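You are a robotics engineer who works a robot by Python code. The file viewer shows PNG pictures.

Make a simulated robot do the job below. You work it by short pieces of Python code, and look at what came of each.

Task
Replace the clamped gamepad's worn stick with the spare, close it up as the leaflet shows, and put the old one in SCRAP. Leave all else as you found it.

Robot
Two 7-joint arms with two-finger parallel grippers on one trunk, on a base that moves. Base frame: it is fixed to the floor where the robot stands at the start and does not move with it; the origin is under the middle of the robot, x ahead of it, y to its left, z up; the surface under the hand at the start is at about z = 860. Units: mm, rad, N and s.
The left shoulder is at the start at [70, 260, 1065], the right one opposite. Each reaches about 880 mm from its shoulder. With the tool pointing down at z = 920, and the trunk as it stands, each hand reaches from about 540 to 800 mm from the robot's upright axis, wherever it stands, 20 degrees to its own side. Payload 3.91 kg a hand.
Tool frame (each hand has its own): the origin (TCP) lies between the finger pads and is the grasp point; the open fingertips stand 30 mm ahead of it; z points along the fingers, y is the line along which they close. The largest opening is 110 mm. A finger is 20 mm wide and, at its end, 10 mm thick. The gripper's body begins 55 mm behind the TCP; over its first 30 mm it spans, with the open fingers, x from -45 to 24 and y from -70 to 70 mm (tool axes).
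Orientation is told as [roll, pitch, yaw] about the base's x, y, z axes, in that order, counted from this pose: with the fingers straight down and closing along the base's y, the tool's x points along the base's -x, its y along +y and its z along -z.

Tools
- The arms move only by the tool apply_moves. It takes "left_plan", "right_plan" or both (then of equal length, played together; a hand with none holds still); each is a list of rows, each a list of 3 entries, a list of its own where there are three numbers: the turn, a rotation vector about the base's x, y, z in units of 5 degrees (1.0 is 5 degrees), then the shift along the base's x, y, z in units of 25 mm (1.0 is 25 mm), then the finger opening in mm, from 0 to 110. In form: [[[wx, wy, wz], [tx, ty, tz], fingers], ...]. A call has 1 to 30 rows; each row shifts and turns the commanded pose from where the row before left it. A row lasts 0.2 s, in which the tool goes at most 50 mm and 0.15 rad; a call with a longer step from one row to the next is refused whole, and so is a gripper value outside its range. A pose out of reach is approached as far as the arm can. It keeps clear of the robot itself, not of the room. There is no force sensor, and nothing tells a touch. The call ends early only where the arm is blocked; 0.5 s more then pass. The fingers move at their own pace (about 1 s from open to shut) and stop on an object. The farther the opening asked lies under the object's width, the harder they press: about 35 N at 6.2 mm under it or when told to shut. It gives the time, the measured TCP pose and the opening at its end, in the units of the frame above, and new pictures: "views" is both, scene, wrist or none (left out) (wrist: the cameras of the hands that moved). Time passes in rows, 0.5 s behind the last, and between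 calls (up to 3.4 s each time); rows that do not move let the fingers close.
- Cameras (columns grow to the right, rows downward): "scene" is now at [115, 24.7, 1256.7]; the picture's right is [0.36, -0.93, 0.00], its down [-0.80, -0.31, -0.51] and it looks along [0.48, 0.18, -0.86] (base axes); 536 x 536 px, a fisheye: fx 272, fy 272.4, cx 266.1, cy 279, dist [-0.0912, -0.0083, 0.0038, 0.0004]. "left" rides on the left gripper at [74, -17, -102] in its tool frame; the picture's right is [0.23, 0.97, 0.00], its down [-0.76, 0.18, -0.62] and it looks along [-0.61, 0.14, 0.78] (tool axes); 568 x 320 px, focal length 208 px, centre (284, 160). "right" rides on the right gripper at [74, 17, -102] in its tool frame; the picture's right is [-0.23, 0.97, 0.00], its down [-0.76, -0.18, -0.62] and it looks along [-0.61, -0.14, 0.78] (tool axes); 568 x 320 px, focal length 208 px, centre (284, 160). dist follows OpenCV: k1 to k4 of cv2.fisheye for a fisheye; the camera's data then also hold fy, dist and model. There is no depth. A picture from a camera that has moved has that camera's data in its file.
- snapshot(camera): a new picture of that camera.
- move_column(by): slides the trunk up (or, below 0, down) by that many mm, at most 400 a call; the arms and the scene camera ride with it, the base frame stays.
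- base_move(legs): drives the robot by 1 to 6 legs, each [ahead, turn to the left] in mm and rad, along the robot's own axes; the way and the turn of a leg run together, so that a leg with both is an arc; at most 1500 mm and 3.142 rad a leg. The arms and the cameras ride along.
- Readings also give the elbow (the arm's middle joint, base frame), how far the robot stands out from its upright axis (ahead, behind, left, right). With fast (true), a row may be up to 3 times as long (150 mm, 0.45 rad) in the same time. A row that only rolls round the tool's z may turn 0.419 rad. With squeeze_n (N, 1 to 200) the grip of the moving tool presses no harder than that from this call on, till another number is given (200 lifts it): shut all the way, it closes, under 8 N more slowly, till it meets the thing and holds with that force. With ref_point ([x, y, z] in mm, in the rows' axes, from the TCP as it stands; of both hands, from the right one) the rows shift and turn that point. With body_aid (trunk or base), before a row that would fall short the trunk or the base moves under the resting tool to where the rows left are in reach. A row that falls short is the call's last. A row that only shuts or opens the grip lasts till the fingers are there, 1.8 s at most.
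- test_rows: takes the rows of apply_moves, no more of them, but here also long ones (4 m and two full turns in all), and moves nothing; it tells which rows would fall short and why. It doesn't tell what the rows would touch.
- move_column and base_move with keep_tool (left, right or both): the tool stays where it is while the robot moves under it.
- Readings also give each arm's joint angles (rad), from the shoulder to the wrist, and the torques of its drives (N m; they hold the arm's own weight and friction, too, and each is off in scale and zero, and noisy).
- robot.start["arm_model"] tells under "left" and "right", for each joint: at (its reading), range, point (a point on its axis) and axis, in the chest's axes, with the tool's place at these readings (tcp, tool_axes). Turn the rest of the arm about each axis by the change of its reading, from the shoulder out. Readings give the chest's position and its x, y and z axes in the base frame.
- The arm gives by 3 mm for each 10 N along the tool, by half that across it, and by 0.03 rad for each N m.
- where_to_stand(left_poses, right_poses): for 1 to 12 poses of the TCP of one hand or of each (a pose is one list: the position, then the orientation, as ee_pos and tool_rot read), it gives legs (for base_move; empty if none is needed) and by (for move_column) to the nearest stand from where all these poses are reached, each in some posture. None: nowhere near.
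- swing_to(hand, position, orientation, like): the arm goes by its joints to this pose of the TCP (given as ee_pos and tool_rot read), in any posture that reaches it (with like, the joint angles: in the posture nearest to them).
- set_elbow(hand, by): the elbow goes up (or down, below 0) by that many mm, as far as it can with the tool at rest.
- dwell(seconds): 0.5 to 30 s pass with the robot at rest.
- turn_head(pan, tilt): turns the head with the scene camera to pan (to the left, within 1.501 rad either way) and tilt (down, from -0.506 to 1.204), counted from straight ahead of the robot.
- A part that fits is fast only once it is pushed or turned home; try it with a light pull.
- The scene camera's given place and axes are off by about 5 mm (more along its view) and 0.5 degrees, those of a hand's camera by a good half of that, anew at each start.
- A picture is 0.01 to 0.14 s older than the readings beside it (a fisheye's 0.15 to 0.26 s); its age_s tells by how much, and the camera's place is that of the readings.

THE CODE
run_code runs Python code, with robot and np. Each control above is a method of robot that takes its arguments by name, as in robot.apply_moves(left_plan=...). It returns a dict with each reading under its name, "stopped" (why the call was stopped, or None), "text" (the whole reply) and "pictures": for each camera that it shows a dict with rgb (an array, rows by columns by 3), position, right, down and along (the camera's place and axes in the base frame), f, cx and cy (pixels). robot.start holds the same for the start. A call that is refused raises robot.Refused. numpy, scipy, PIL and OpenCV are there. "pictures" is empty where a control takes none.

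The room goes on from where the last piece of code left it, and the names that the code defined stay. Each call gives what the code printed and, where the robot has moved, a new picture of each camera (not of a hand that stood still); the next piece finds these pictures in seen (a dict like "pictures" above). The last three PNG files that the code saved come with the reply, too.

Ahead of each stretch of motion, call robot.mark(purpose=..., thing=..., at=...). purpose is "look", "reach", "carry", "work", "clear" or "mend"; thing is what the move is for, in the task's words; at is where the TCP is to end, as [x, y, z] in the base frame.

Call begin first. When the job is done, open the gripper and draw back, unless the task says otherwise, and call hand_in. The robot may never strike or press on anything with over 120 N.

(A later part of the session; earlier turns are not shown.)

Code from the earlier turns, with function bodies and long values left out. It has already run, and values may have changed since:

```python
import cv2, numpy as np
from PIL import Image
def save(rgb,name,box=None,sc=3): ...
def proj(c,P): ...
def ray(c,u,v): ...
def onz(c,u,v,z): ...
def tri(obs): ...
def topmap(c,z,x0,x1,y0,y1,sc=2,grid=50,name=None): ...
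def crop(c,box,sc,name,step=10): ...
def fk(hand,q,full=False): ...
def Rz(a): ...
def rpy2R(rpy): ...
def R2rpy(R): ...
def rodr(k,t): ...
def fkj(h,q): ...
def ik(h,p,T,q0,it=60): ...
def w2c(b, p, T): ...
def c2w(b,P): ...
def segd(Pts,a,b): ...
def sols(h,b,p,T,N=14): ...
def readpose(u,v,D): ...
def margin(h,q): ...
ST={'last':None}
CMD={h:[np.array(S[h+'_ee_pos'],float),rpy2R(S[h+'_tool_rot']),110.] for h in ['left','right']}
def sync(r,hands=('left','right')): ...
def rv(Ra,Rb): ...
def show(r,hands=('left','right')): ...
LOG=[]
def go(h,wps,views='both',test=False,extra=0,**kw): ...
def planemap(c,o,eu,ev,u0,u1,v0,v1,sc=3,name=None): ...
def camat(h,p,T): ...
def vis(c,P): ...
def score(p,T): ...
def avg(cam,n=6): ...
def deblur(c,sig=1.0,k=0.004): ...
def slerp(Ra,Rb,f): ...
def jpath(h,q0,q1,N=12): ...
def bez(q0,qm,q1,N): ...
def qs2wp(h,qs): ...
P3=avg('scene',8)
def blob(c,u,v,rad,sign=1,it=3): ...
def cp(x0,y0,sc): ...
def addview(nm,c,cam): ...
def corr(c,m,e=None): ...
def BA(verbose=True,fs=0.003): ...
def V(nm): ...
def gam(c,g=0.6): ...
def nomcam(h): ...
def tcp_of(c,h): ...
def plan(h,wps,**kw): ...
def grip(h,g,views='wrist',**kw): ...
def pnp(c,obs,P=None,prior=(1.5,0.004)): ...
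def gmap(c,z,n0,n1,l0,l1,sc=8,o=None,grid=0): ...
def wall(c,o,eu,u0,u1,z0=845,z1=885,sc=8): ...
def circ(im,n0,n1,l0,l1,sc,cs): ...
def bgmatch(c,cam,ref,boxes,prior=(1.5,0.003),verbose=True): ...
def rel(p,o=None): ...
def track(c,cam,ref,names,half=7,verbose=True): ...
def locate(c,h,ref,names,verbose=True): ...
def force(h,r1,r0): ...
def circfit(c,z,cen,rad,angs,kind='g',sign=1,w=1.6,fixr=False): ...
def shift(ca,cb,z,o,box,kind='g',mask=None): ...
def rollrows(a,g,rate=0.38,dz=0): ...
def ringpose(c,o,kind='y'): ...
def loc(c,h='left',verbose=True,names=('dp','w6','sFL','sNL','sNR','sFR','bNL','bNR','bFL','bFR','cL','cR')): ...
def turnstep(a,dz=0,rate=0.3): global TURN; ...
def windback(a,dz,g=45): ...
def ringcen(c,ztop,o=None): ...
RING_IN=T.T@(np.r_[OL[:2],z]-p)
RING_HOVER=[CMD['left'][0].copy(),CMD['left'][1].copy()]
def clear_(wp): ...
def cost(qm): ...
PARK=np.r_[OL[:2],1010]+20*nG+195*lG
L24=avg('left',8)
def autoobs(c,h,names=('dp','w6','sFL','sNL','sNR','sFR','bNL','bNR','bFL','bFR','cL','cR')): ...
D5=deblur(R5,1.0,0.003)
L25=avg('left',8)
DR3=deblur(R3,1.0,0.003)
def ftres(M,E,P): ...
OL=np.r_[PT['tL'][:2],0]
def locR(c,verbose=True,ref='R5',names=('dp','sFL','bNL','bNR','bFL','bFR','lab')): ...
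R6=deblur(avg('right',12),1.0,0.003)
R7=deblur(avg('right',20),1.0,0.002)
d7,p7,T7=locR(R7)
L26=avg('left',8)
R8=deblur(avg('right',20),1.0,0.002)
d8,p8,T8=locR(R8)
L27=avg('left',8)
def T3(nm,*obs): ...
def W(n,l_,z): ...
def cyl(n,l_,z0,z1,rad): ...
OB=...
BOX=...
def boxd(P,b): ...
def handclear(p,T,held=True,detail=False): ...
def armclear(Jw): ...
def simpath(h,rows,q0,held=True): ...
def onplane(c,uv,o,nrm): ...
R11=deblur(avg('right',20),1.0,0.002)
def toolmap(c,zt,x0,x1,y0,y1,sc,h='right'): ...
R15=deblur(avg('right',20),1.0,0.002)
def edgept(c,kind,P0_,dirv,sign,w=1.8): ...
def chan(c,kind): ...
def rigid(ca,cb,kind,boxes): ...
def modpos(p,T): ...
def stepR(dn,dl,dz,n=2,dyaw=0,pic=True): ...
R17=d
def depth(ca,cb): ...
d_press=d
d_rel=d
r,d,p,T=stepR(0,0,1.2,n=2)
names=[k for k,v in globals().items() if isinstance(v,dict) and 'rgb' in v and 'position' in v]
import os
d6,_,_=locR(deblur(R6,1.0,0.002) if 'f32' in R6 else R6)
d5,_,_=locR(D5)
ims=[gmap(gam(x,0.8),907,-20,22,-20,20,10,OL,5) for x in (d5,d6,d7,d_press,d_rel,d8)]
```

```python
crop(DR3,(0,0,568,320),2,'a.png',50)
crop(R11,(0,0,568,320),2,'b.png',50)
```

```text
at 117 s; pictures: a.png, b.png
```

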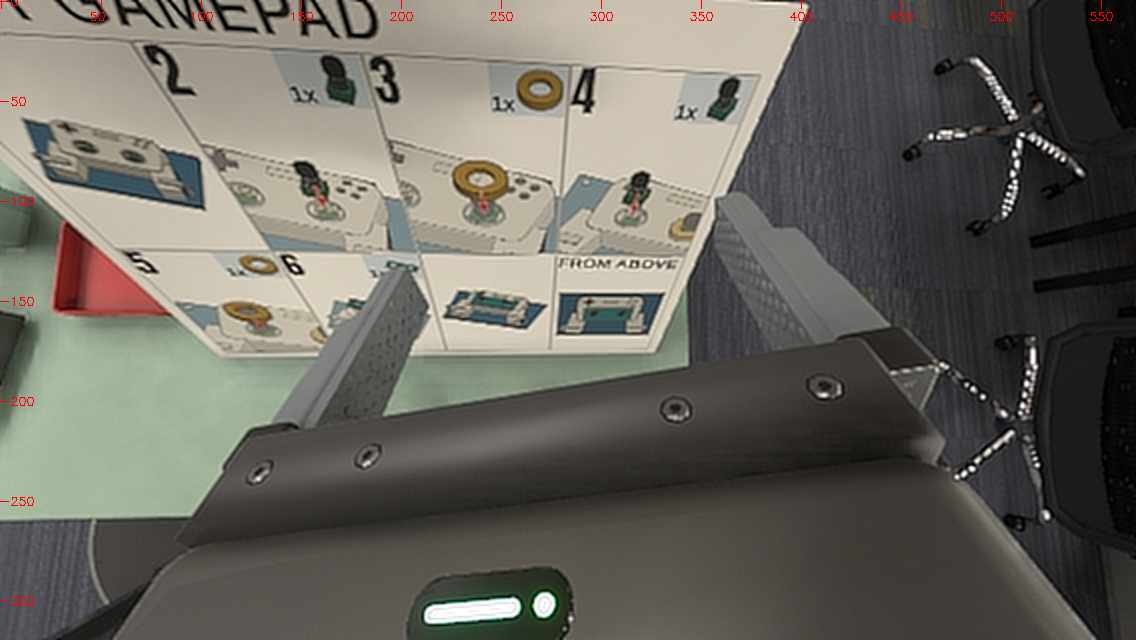

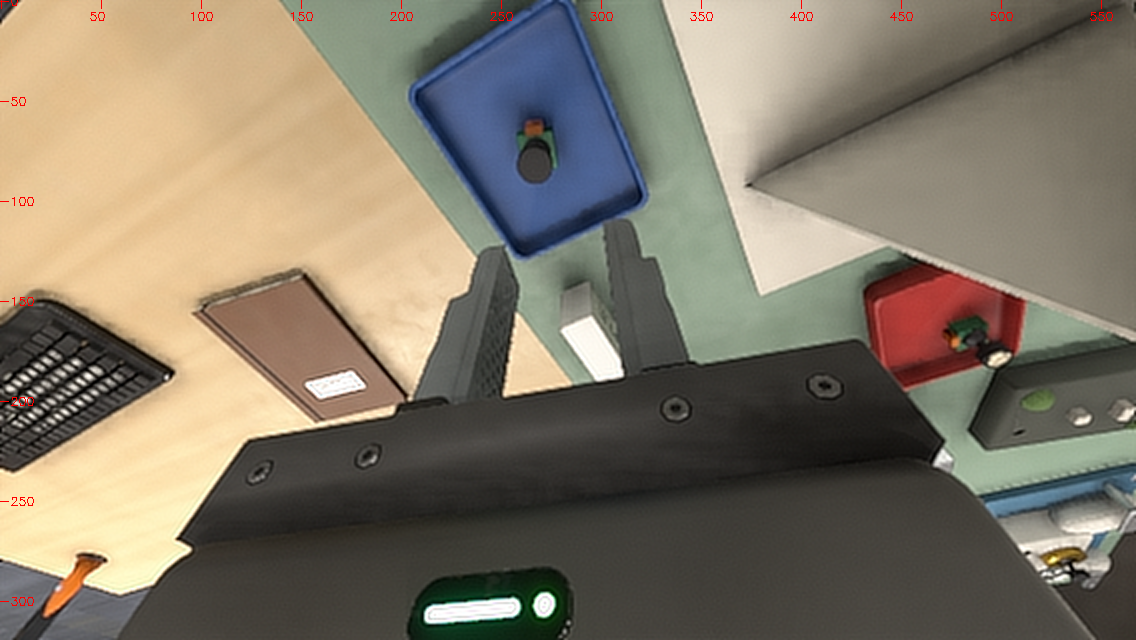

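```python
d17r,p_,T_=locR(R17); print('first press',depth(d7,d17r), modpos(p_,T_))
d7b,p_,T_=locR(d7); 
print('old in hand 7->8',rigid(R7,R8,'gr',[(38,7,13,-6.5,7.5),(38,2.5,8,-7,7)]))
print('old->spare in hand',rigid(R8,R15,'gr',[(38,7,13,-6.5,7.5),(38,2.5,8,-7,7)]))
ims=[toolmap(gam(x,0.8),38,-22,22,-18,18,12) for x in (R7,R8,R15)]
Image.fromarray(np.hstack(ims)).save('a.png')
crop(DR3,(100,60,360,135),5,'b.png',0)
Image.fromarray(np.hstack([crop(gam(x,0.7),(70,97,125,136),9,None) for x in (L25,L26,L27)])).save('c.png')
```

```text
pnp [ 1.063  4.357 -1.355  0.001 -0.     0.002] rms 0.25
['dp', 'sFL', 'lab'] tcp [  0.33   0.16 946.94] tip [  0.19   0.14 916.94] [ 0.001 -0.005  2.902] cmd [  1.28   0.63 948.8 ]
first press ('module', array([-0.17,  0.28]), 'collar', array([-0.24,  0.31]), 'dz', np.float64(0.35)) [  0.15   0.16 902.94]
pnp [ 1.166  4.313 -1.361  0.001 -0.     0.003] rms 0.27
['dp', 'sFL', 'lab'] tcp [  0.21   0.14 947.09] tip [ -0.14   0.   917.09] [ 0.005 -0.011  2.871] cmd [  1.28   0.63 948.8 ]
old in hand 7->8 (array([ 0.12, -0.06,  0.82]), np.float32(0.26))
old->spare in hand (array([-0.43,  0.34,  0.88]), np.float32(0.1))
at 117 s; pictures: a.png, b.png, c.png
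```

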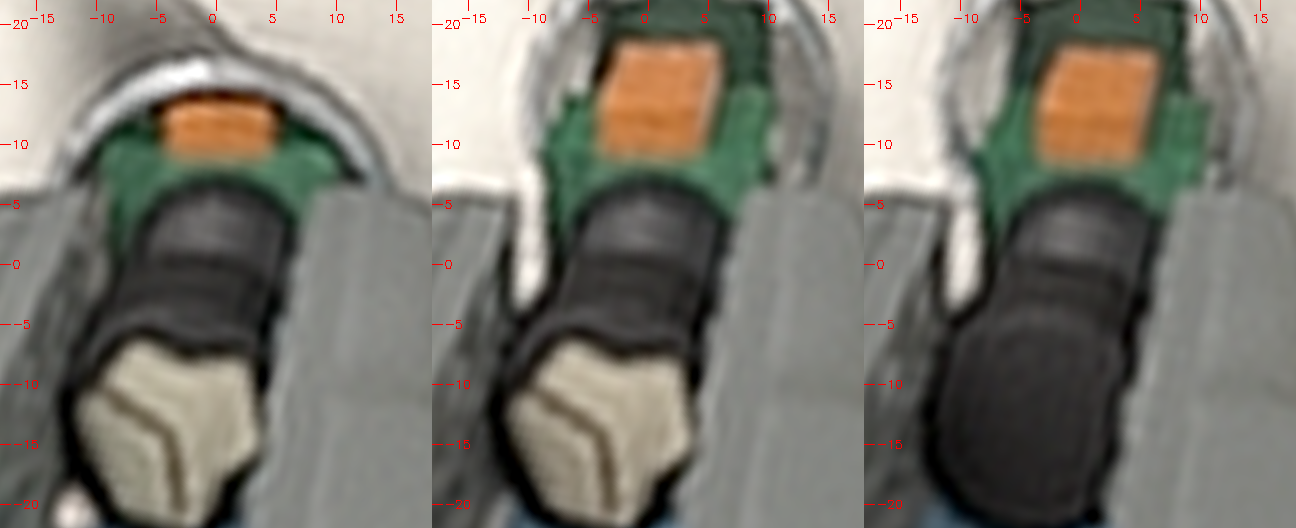

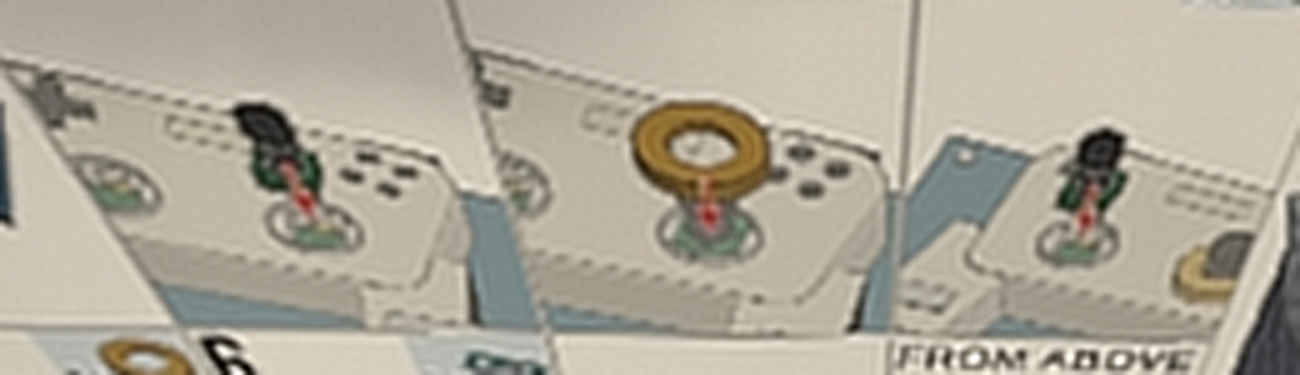

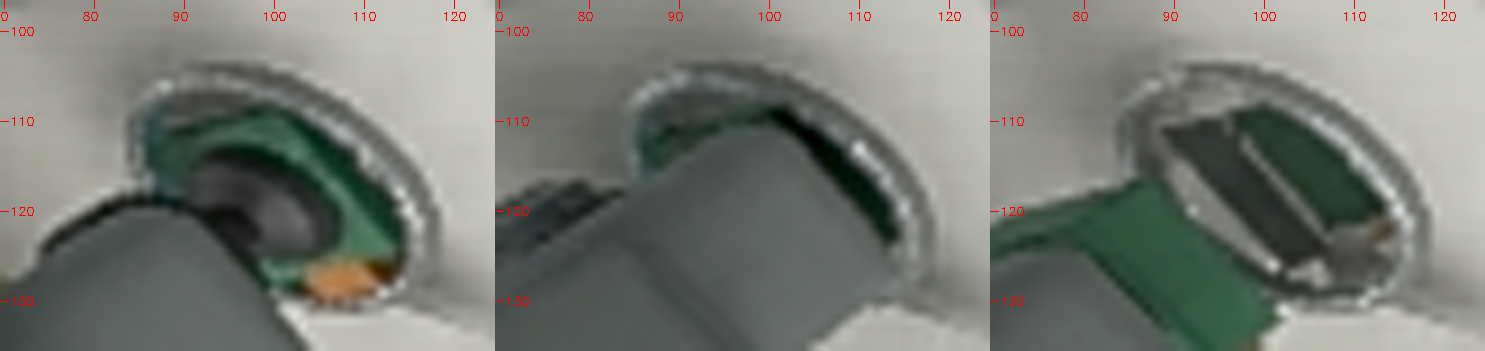

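```python
robot.mark(purpose='work',thing='spare stick: lift it clear and press it home again',at=[float(x) for x in W(0,0,958.5)])
R_=CMD['right'][1]
r=go('right',[(W(1.0,0.4,975),R_,None)],n=4,views='none')
r,d,p,T=stepR(-0.3,-0.2,-16.5,n=4)
print(depth(d7,d))
```

```text
t 118.3 stopped None
right pos [367.0, 52.3, 972.6] err [ 0.5  1.6 -2.4] rot [0.003, 0.0, 2.907] rerr [-0.003  0.001  0.004] gap 16.3
   q [1.758, -0.227, -1.99, 1.866, -1.082, 0.047, 0.73] tq [18.51, 2.65, 6.18, -0.79, -0.2, 0.21, 0.06] elb [429.1, -148.0, 1349.6]
chest [-0.5, 0.5, 1294.2] [-1.4, -0.7, 0.001]
t 119.5 stopped None
right pos [366.6, 50.6, 957.4] err [ 0.5  0.  -1.1] rot [0.003, 0.0, 2.907] rerr [-0.003  0.001  0.004] gap 16.3
   q [1.723, -0.234, -2.016, 1.845, -1.073, 0.019, 0.716] tq [18.6, 2.69, 6.26, 0.01, -0.01, 0.09, 0.07] elb [429.6, -144.0, 1336.2]
chest [-0.4, 0.5, 1294.2] [-1.4, -0.7, 0.001]
F (array([-0.5, -0.1,  2.5]), array([-0.12,  0.19,  0.06,  0.34, -0.  , -0.09, -0.01]), -0.01)
pnp [ 0.748  0.507 -0.299  0.001 -0.     0.   ] rms 0.06
['dp', 'sFL', 'bNL', 'bNR', 'bFL', 'bFR', 'lab'] tcp [ -0.11   0.07 957.81] tip [ -0.1   -0.09 927.81] [0.005 0.    2.907] cmd [  0.7   0.2 958.5]
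module off [ -0.07  -0.14 913.81] yaw 2.9072 in hand (array([ 0.01, -0.16, -0.02]), np.float32(0.06))
('module', array([1.49, 0.64]), 'collar', array([-0.03,  0.08]), 'dz', np.float64(-3.35))
at 120 s; pictures: scene, right, a.png
```

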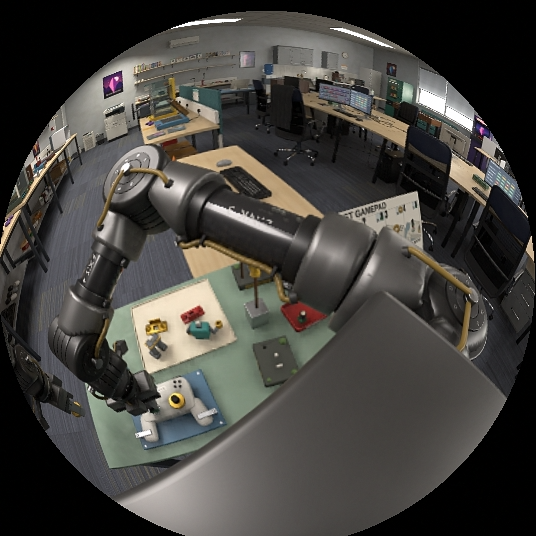

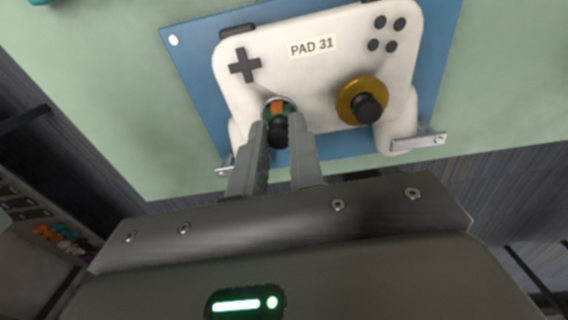

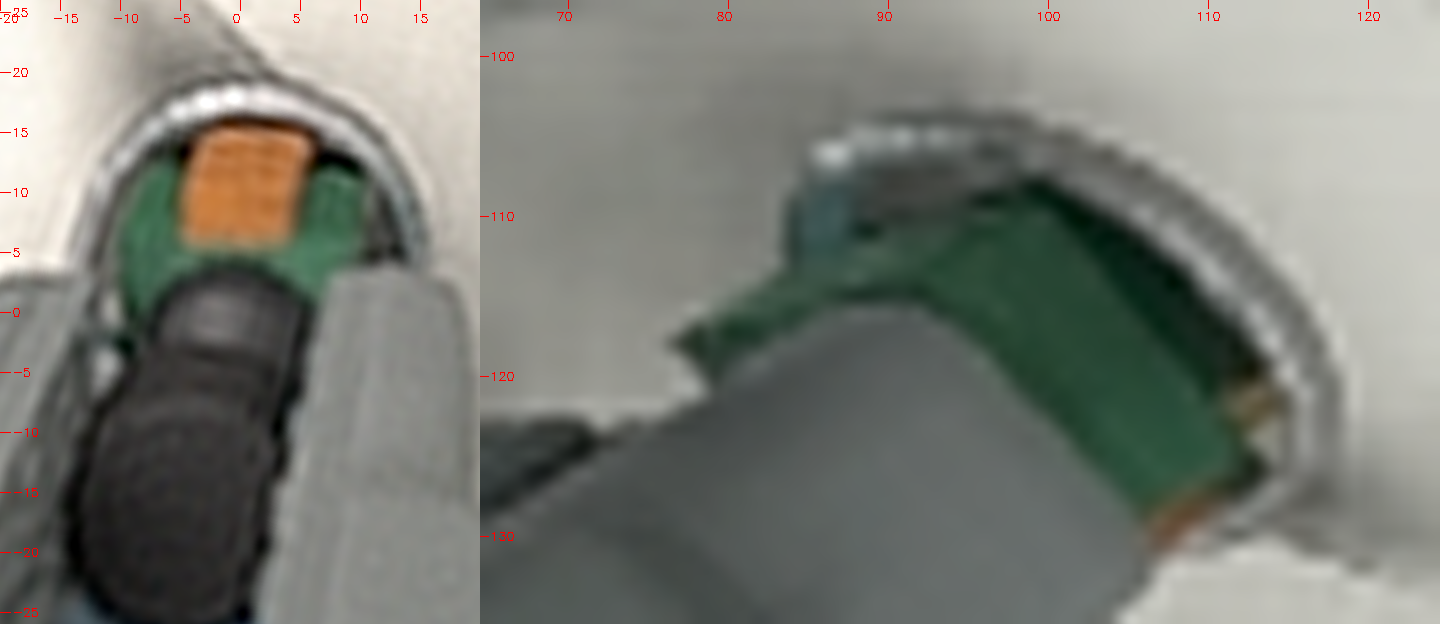

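```python
robot.mark(purpose='work',thing='spare stick: press it home in the socket',at=[float(x) for x in W(0,0,946)])
r,d,p,T=stepR(-0.1,0,-10.0,n=5)
print(depth(d7,d))
```

```text
t 120.9 stopped None
right pos [366.3, 51.4, 946.3] err [ 0.3  0.8 -2.2] rot [0.003, 0.0, 2.907] rerr [-0.003  0.001  0.004] gap 16.3
   q [1.698, -0.239, -2.033, 1.827, -1.066, 0.002, 0.702] tq [18.32, 1.81, 6.06, -0.42, -0.04, 0.07, 0.09] elb [427.9, -141.4, 1328.0]
chest [-0.5, 0.5, 1294.2] [-1.4, -0.7, 0.001]
F (array([-0.3,  0.3,  1.1]), array([-0.1 , -0.63,  0.09,  0.  , -0.07, -0.04,  0.01]), 0.01)
pnp [ 0.811  0.49  -0.242  0.    -0.     0.   ] rms 0.03
['dp', 'sFL', 'bNL', 'bNR', 'bFL', 'bFR', 'lab'] tcp [  0.52   0.2  946.77] tip [  0.53   0.07 916.77] [0.005 0.    2.906] cmd [  0.6   0.2 948.5]
module off [  0.56   0.03 902.77] yaw 2.9058 in hand (array([-0.18, -0.12, -1.26]), np.float32(0.27))
('module', array([0.22, 0.23]), 'collar', array([-0.06,  0.07]), 'dz', np.float64(-0.46))
at 121 s; pictures: scene, right, a.png
```

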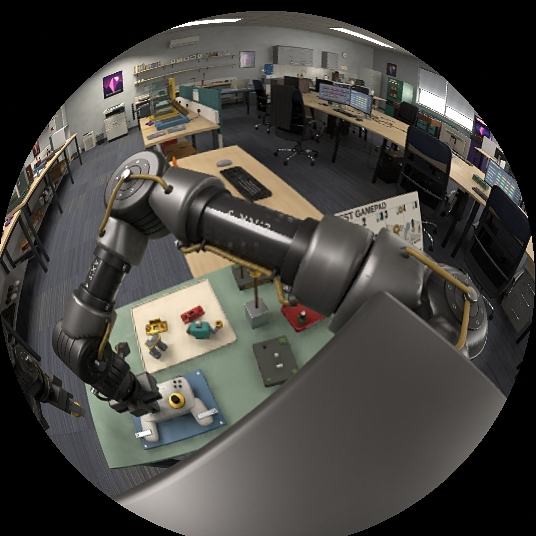

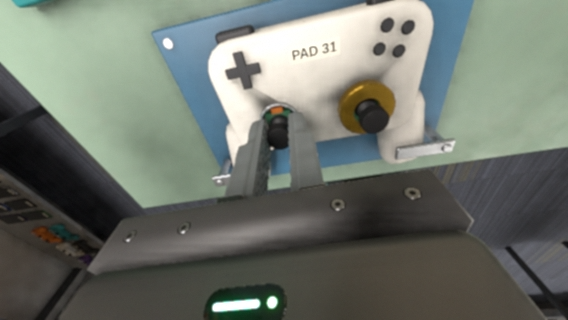

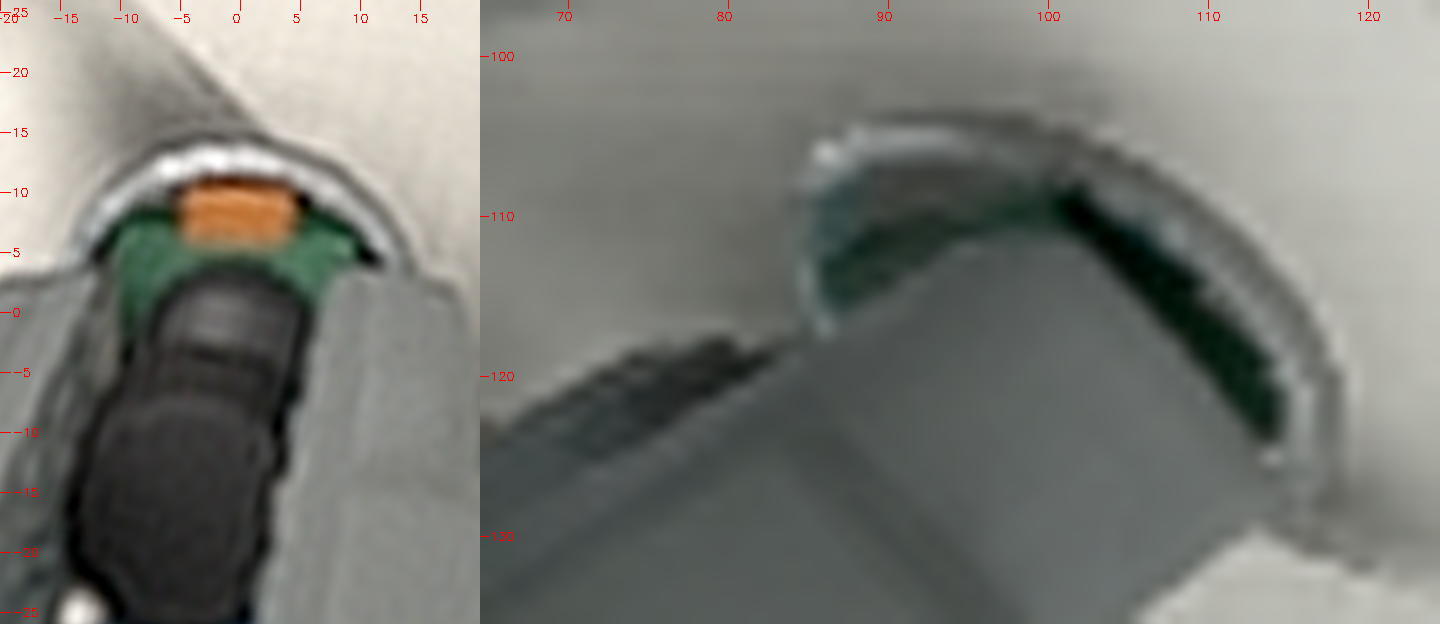

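```python
d_in=d
r,d,p,T=stepR(-0.2,-0.1,-11.5,n=6)
print(depth(d7,d))
```

```text
t 122.3 stopped None
right pos [365.7, 50.5, 943.0] err [-0.1 -0.1  6. ] rot [0.001, 0.006, 2.905] rerr [-0.002 -0.006  0.002] gap 16.3
   q [1.691, -0.239, -2.037, 1.824, -1.065, -0.009, 0.7] tq [10.22, -0.48, 0.79, 0.37, 0.36, 0.35, 0.07] elb [428.3, -144.4, 1324.5]
chest [-1.5, -0.9, 1294.1] [-1.4, -0.7, 0.001]
F (array([ -2.4,   0.5, -24.1]), array([-0.01, -1.16,  0.08, -0.1 , -0.11, -0.03, -0.01]), -0.01)
pnp [ 0.786  0.855  0.481  0.001 -0.     0.001] rms 0.07
['dp', 'sFL', 'bNL', 'bNR', 'bFL', 'bFR', 'lab'] tcp [ -0.14  -0.03 944.67] tip [ -0.06  -0.06 914.67] [0.001 0.003 2.906] cmd [  0.4   0.1 937. ]
module off [  0.01  -0.05 900.67] yaw 2.906 in hand (array([-0.83, -0.09, -1.33]), np.float32(0.29))
('module', array([ 0.06, -0.19]), 'collar', array([ 0.03, -0.01]), 'dz', np.float64(-0.12))
at 122 s; pictures: scene, a.png
```

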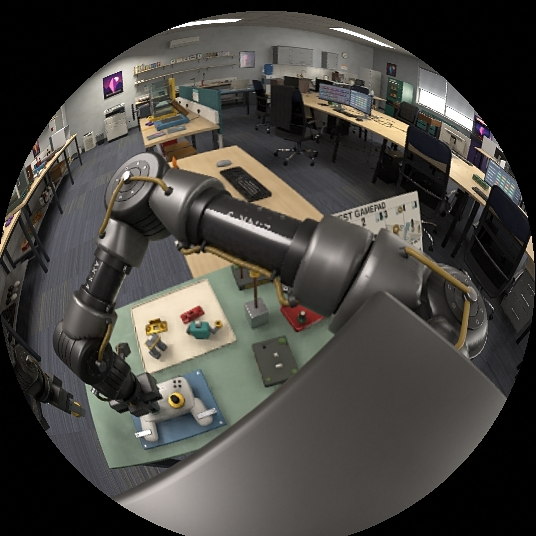

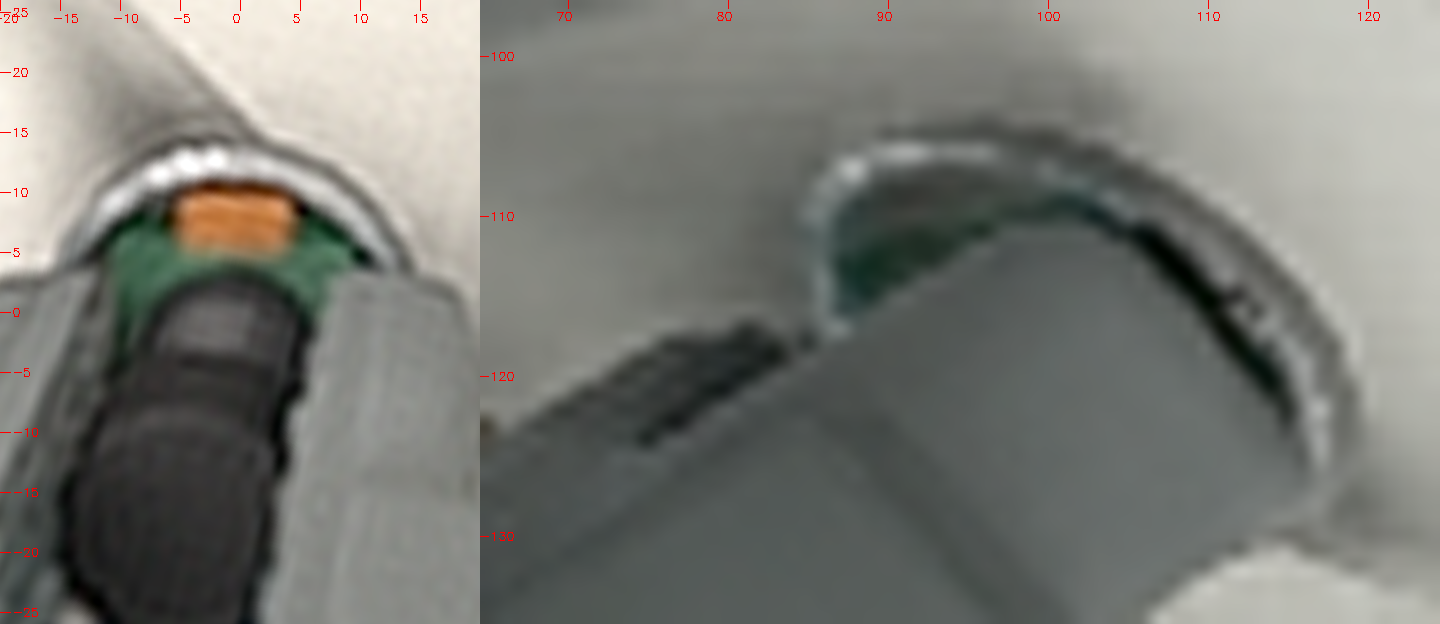

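```python
d_press3=d
robot.mark(purpose='work',thing='spare stick: light pull to check the fit',at=[float(x) for x in W(0,0,946)])
r,d,p,T=stepR(0.3,0.7,9.7,n=4)
print(depth(d7,d)); print(depth(d_press3,d))
```

```text
t 123.2 stopped None
right pos [365.8, 50.6, 943.2] err [-0.5 -0.6 -3.5] rot [0.0, 0.001, 2.905] rerr [-0.    -0.001  0.002] gap 15.8
   q [1.693, -0.237, -2.033, 1.829, -1.068, -0.005, 0.702] tq [19.41, 1.7, 6.43, -0.62, -0.25, 0.19, 0.09] elb [429.6, -144.6, 1327.8]
chest [1.2, 0.8, 1295.3] [-1.4, -0.7, 0.001]
F (array([-0.1, -0.5,  4.3]), array([ 0.06, -1.06,  0.04, -0.26, -0.09,  0.02,  0.01]), 0.01)
pnp [ 0.574 -0.222  0.014  0.    -0.     0.001] rms 0.06
['dp', 'sFL', 'bNL', 'bNR', 'bFL', 'bFR', 'lab'] tcp [ -0.09   0.03 944.69] tip [ -0.09  -0.04 914.69] [ 0.002 -0.     2.906] cmd [  0.7   0.8 946.7]
module off [ -0.07  -0.04 900.69] yaw 2.9064 in hand (array([-0.72, -0.15, -1.36]), np.float32(0.28))
('module', array([ 0.07, -0.1 ]), 'collar', array([ 0.03, -0.03]), 'dz', np.float64(-0.14))
('module', array([0.01, 0.07]), 'collar', array([-0.  , -0.02]), 'dz', np.float64(-0.02))
at 123 s; pictures: scene, a.png
```

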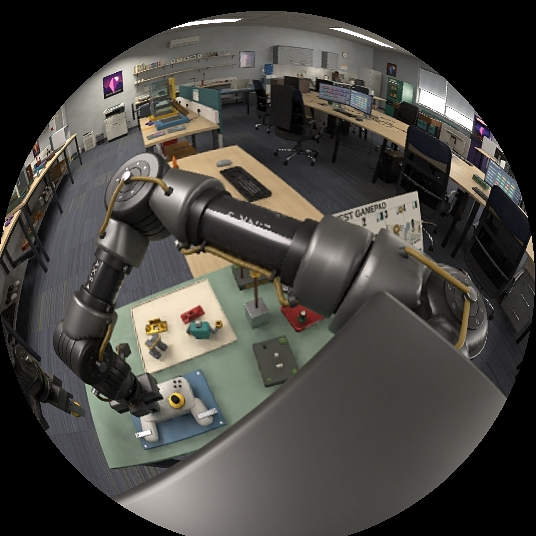

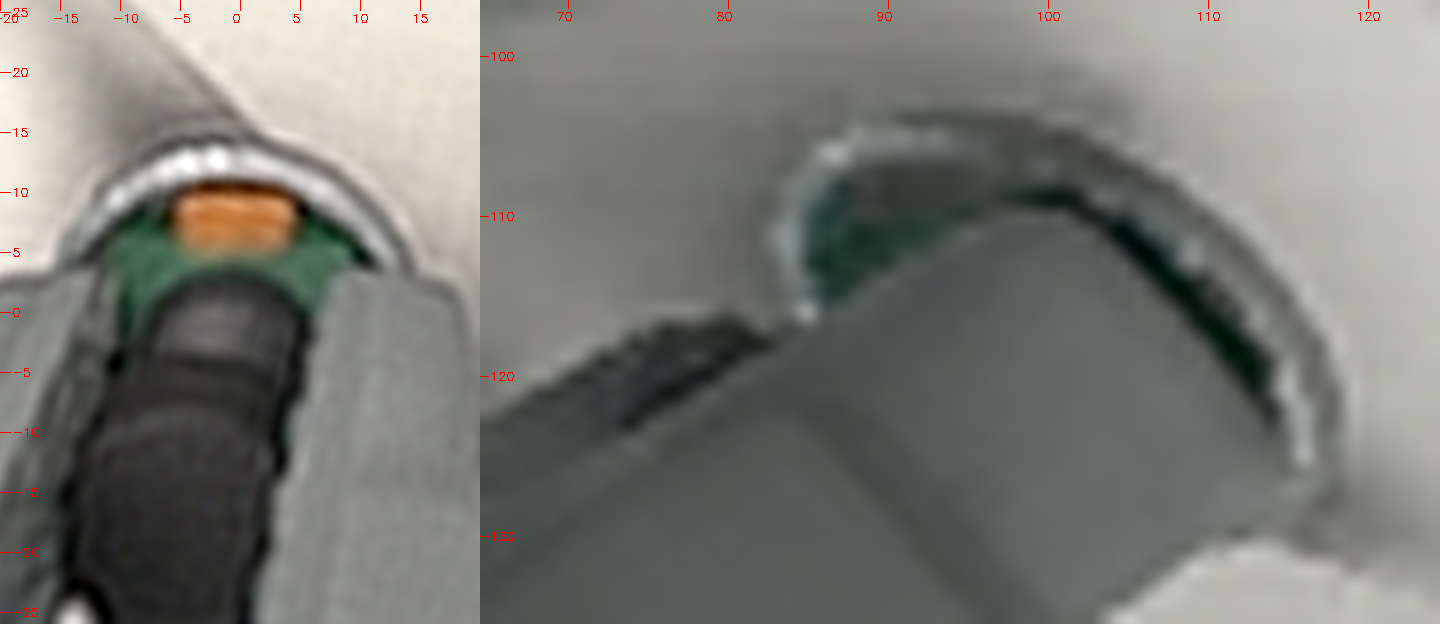

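```python
print(RING_HOVER, rel(RING_HOVER[0]), PARK)
print(ST['last']['left_joint angles'], ST['last']['left_elbow'])
```

```text
[array([366.554,  49.429, 968.   ]), array([[-0.737,  0.676,  0.   ],
       [ 0.676,  0.737,  0.   ],
       [ 0.   ,  0.   , -1.   ]])] [  1.44  -0.8  968.  ] [ 437.318  232.961 1010.   ]
[1.812, 0.602, -2.012, 2.154, -1.206, 0.005, 2.334] [392.8, 451.1, 1361.2]
at 123 s; pictures: none, as the robot has not moved
```

```python
R_=CMD['right'][1]
save_cmd=CMD['right'][2];CMD['right'][2]=36
wR=[(W(0.5,0.3,1000),R_,36),(W(-10,-240,1110),R_,36)]
rowsR,endR,pathR=plan('right',wR,rad=25)
CMD['right'][2]=save_cmd
for x in simpath('right',rowsR,ST['last']['right_joint angles'],False):print(x)
print(robot.test_rows(right_plan=rowsR)['text'])
```

```text
(array([  1.,   1., 959.]), 15, 179, array([ 1.71, -0.23, -2.02,  1.84, -1.07,  0.01,  0.71]))
(array([  0.,  -3., 991.]), 31, 209, array([ 1.77, -0.21, -1.96,  1.89, -1.1 ,  0.06,  0.75]))
(array([  -1.,  -28., 1013.]), 51, 228, array([ 1.82, -0.15, -1.93,  2.01, -1.11,  0.06,  0.8 ]))
(array([  -2.,  -62., 1028.]), 66, 244, array([ 1.85, -0.07, -1.91,  2.14, -1.12,  0.05,  0.85]))
(array([  -4.,  -96., 1044.]), 82, 259, array([ 1.89,  0.  , -1.89,  2.27, -1.12,  0.05,  0.89]))
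(array([  -5., -130., 1060.]), 99, 252, array([ 1.93,  0.08, -1.88,  2.39, -1.12,  0.05,  0.93]))
(array([  -7., -164., 1075.]), 123, 241, array([ 1.98,  0.16, -1.86,  2.5 , -1.12,  0.07,  0.96]))
(array([  -8., -198., 1091.]), 136, None, array([ 1.98,  0.16, -1.86,  2.5 , -1.12,  0.07,  0.96]))
(array([ -10., -229., 1105.]), 129, None, array([ 1.98,  0.16, -1.86,  2.5 , -1.12,  0.07,  0.96]))
(array([ -10., -240., 1110.]), 129, None, array([ 1.98,  0.16, -1.86,  2.5 , -1.12,  0.07,  0.96]))
right hand would fall short: row 8, 9, 10 (row 8: joint 4 at its end (1 is at the shoulder); short by 23.0 mm and 0.0 rad; the last pose is in reach with the trunk moved by -150.0 mm; with body_aid the robot looks for a place from which the rows are in reach)
at 123 s; pictures: scene
```

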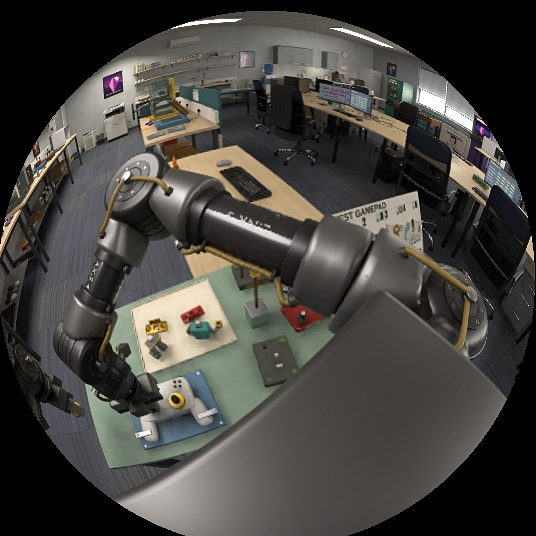

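```python
for tgt in [(70,-225,1080),(50,-230,1050),(80,-230,1100)]:
    CMD['right'][2]=36
    wR=[(W(0.5,0.3,1000),R_,36),(W(*tgt),R_,36)]
    rowsR,endR,pathR=plan('right',wR,rad=25)
    CMD['right'][2]=0
    print(tgt,[(x[1],x[2]) for x in simpath('right',rowsR,ST['last']['right_joint angles'],False)])
    print(robot.test_rows(right_plan=rowsR)['text'])
print(BOX, {k:(rel(v.min(0)).round(),rel(v.max(0)).round()) for k,v in OB.items()})
```

```text
(70, -225, 1080) [(15, 178), (29, 208), (47, 224), (58, 235), (69, 246), (83, 232), (105, 211), (97, 194), (77, 182), (72, 179)]
every row is in reach
(50, -230, 1050) [(15, 179), (31, 210), (45, 223), (53, 230), (62, 237), (79, 209), (103, 184), (77, 166), (70, 160)]
every row is in reach
(80, -230, 1100) [(15, 179), (31, 209), (50, 227), (64, 241), (78, 252), (95, 233), (111, 215), (97, 201), (83, 193), (81, 191)]
every row is in reach
[((-10, 10), (-30, 30), (-55, 32)), ((-45, 24), (-76, 76), (-135, -55)), ((24, 100), (-12, 46), (-150, -85)), ((-45, 45), (-45, 45), (-235, -135))] {'leaflet': (array([  38., -991.,  861.]), array([ 177., -510., 1124.])), 'spear': (array([ 128., -382.,  880.]), array([ 171., -305., 1085.])), 'figure': (array([ 280., -466.,  880.]), array([ 327., -332., 1090.])), 'sign': (array([ 322., -632.,  892.]), array([ 344., -518.,  892.])), 'base': (array([ -59., -424.,  900.]), array([  69., -256.,  900.])), 'parts': (array([ 153., -256.,  880.]), array([200.,   4., 950.])), 'pad': (array([-14., -88., 900.]), array([ 13., -40., 930.]))}
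at 123 s; pictures: scene
```

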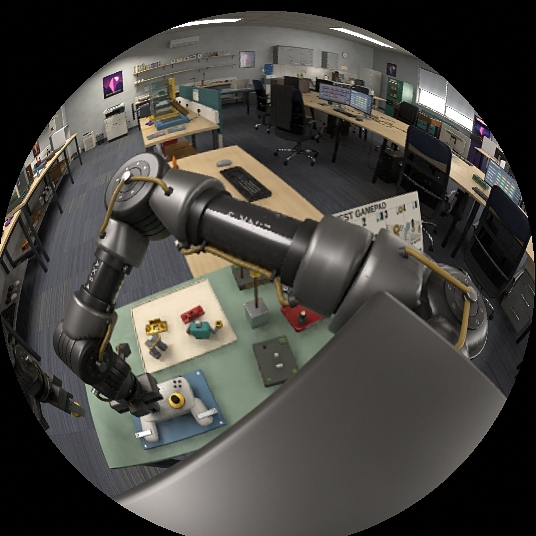

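```python
robot.mark(purpose='clear',thing='spare stick: let go and draw back',at=[float(x) for x in W(70,-225,1080)])
CMD['right'][2]=36
wR=[(W(0.5,0.3,1000),R_,36),(W(70,-225,1080),R_,36)]
rowsR,endR,pathR=plan('right',wR,rad=25)
r=robot.apply_moves(right_plan=[[[0,0,0],[0,0,0],36]]+rowsR);CMD['right']=endR;ST['last']=r;LOG.append(r);show(r)
L30=avg('left',10);R18=avg('right',10)
Image.fromarray(np.hstack([crop(gam(x,0.7),(50,95,130,160),9,None) for x in (L24,L30)])).save('a.png')
crop(R18,(0,0,568,320),2,'b.png',50)
```

```text
t 126.2 stopped None
left pos [436.6, 235.4, 1009.8] err [-0.7  2.4 -0.2] rot [-0.004, -0.005, -0.746] rerr [-0.006 -0.001 -0.004] gap 37.8
   q [1.815, 0.602, -2.011, 2.154, -1.208, 0.007, 2.335] tq [18.97, -1.33, 7.72, -0.8, -0.14, 0.1, 0.03] elb [392.8, 451.1, 1361.2]
right pos [370.8, -185.7, 1078.8] err [-1.8 -0.8 -1.2] rot [0.002, 0.001, 2.905] rerr [-0.002 -0.001  0.002] gap 36.2
   q [2.03, 0.456, -1.979, 2.428, -1.14, 0.129, 0.578] tq [17.52, -0.86, 4.78, -1.47, -0.18, 0.22, 0.16] elb [391.5, -399.7, 1438.8]
chest [0.6, -0.1, 1292.2] [-1.4, -0.7, 0.001]
at 126 s; pictures: scene, right, a.png, b.png
```

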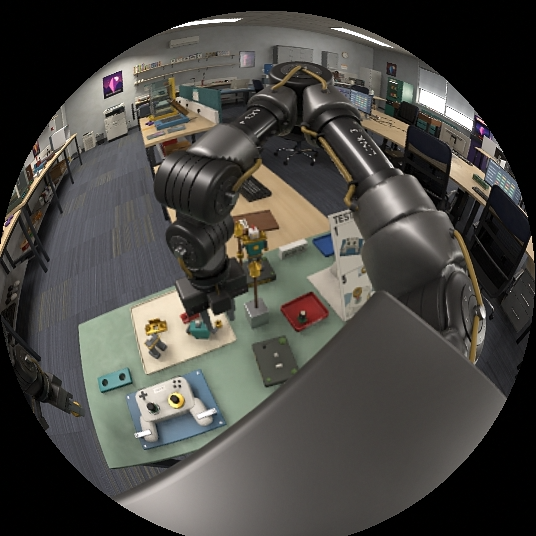

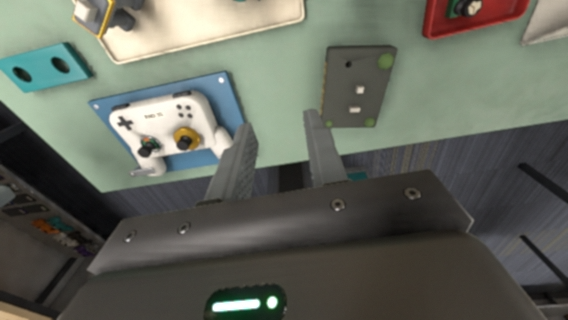

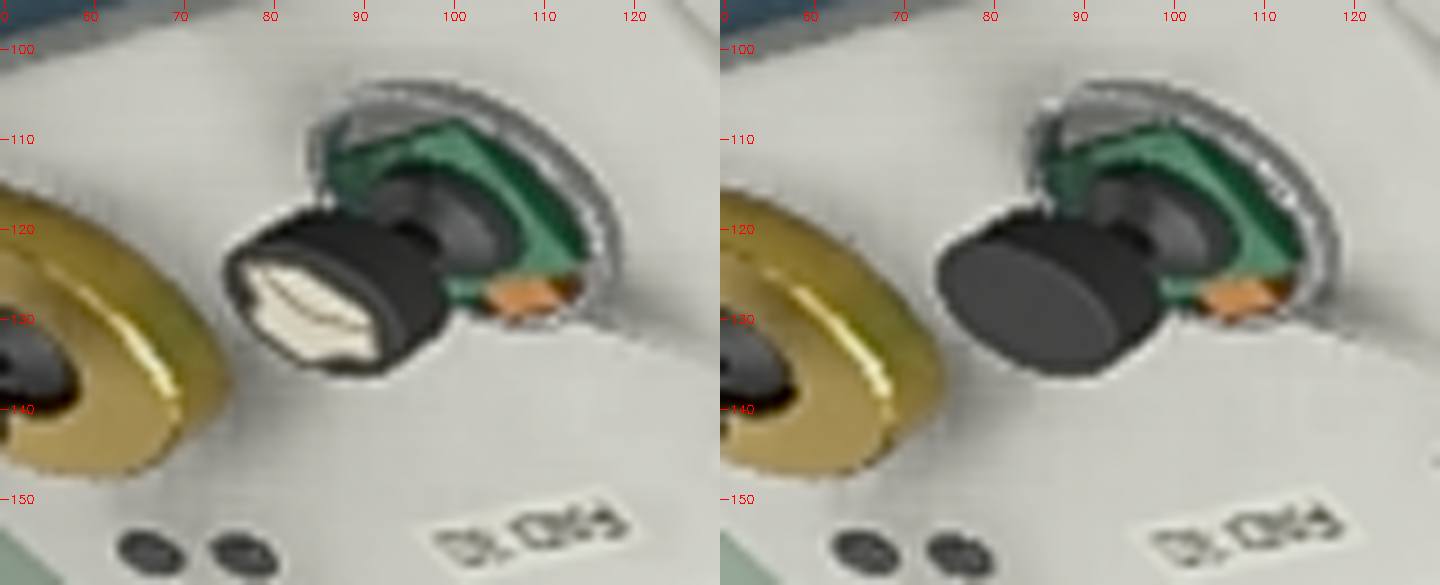

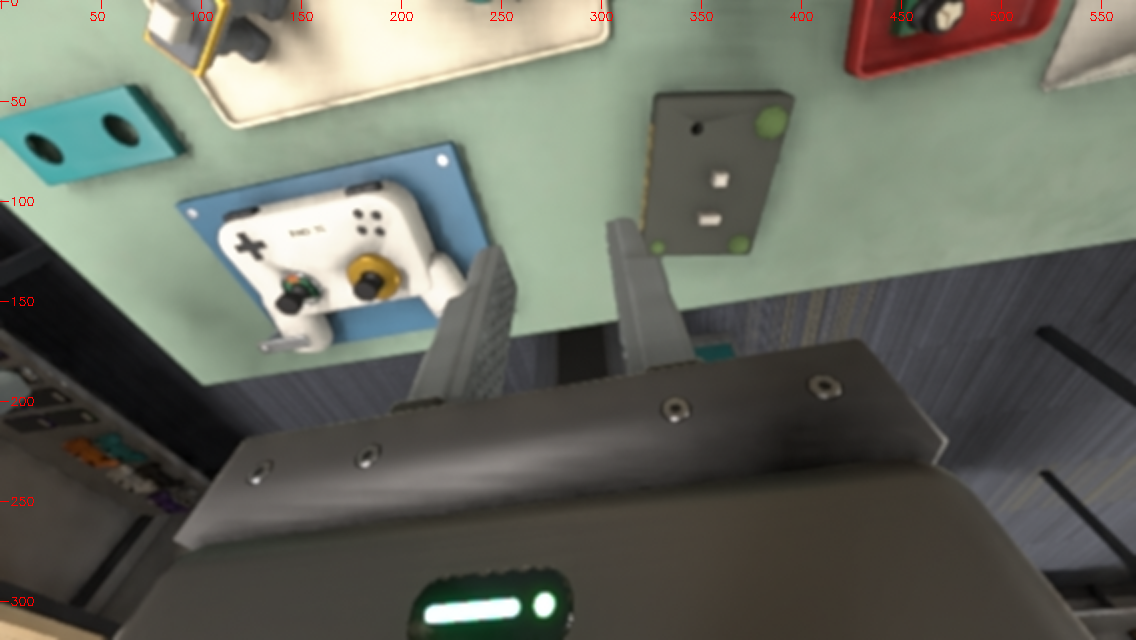

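```python
NM=('dp','sFL','sNL','sNR','sFR','bNL','bNR','bFL','bFR','cL','cR')
robot.mark(purpose='carry',thing='brass ring: back over the new stick',at=[float(x) for x in W(0,0,964)])
r=go('left',[(W(1.5,3,988),None,None),(W(0.7,-0.3,964),None,None)],rad=20,views='none')
R_FREE=r
L31=avg('left',10);d,p,T=loc(L31,names=NM)
print('ring top centre',rel(p+T@RING_IN))
crop(L31,(190,60,370,200),7,'a.png')
crop(avg('right',8),(100,100,220,190),8,'b.png')
```

```text
t 128.0 stopped None
left pos [364.3, 56.1, 962.9] err [-1.7  6.  -1.1] rot [-0.006, -0.005, -0.746] rerr [-0.008  0.    -0.004] gap 37.8
   q [1.648, 0.066, -1.951, 2.128, -1.204, -0.131, 2.847] tq [18.65, 0.47, 7.93, 0.62, -0.09, 0.04, 0.01] elb [447.1, 257.6, 1315.0]
chest [0.4, 0.7, 1298.6] [-1.4, -0.7, 0.001]
pnp [-0.167  0.909  0.758  0.    -0.    -0.001] rms 0.09
['sFL', 'cL'] tcp [ -2.5    4.4  962.79] tip [ -2.53   4.24 932.79] [-0.005 -0.002 -0.744] cmd [  0.7  -0.3 964. ]
ring top centre [ -2.49   4.07 941.24]
at 128 s; pictures: scene, left, a.png, b.png
```

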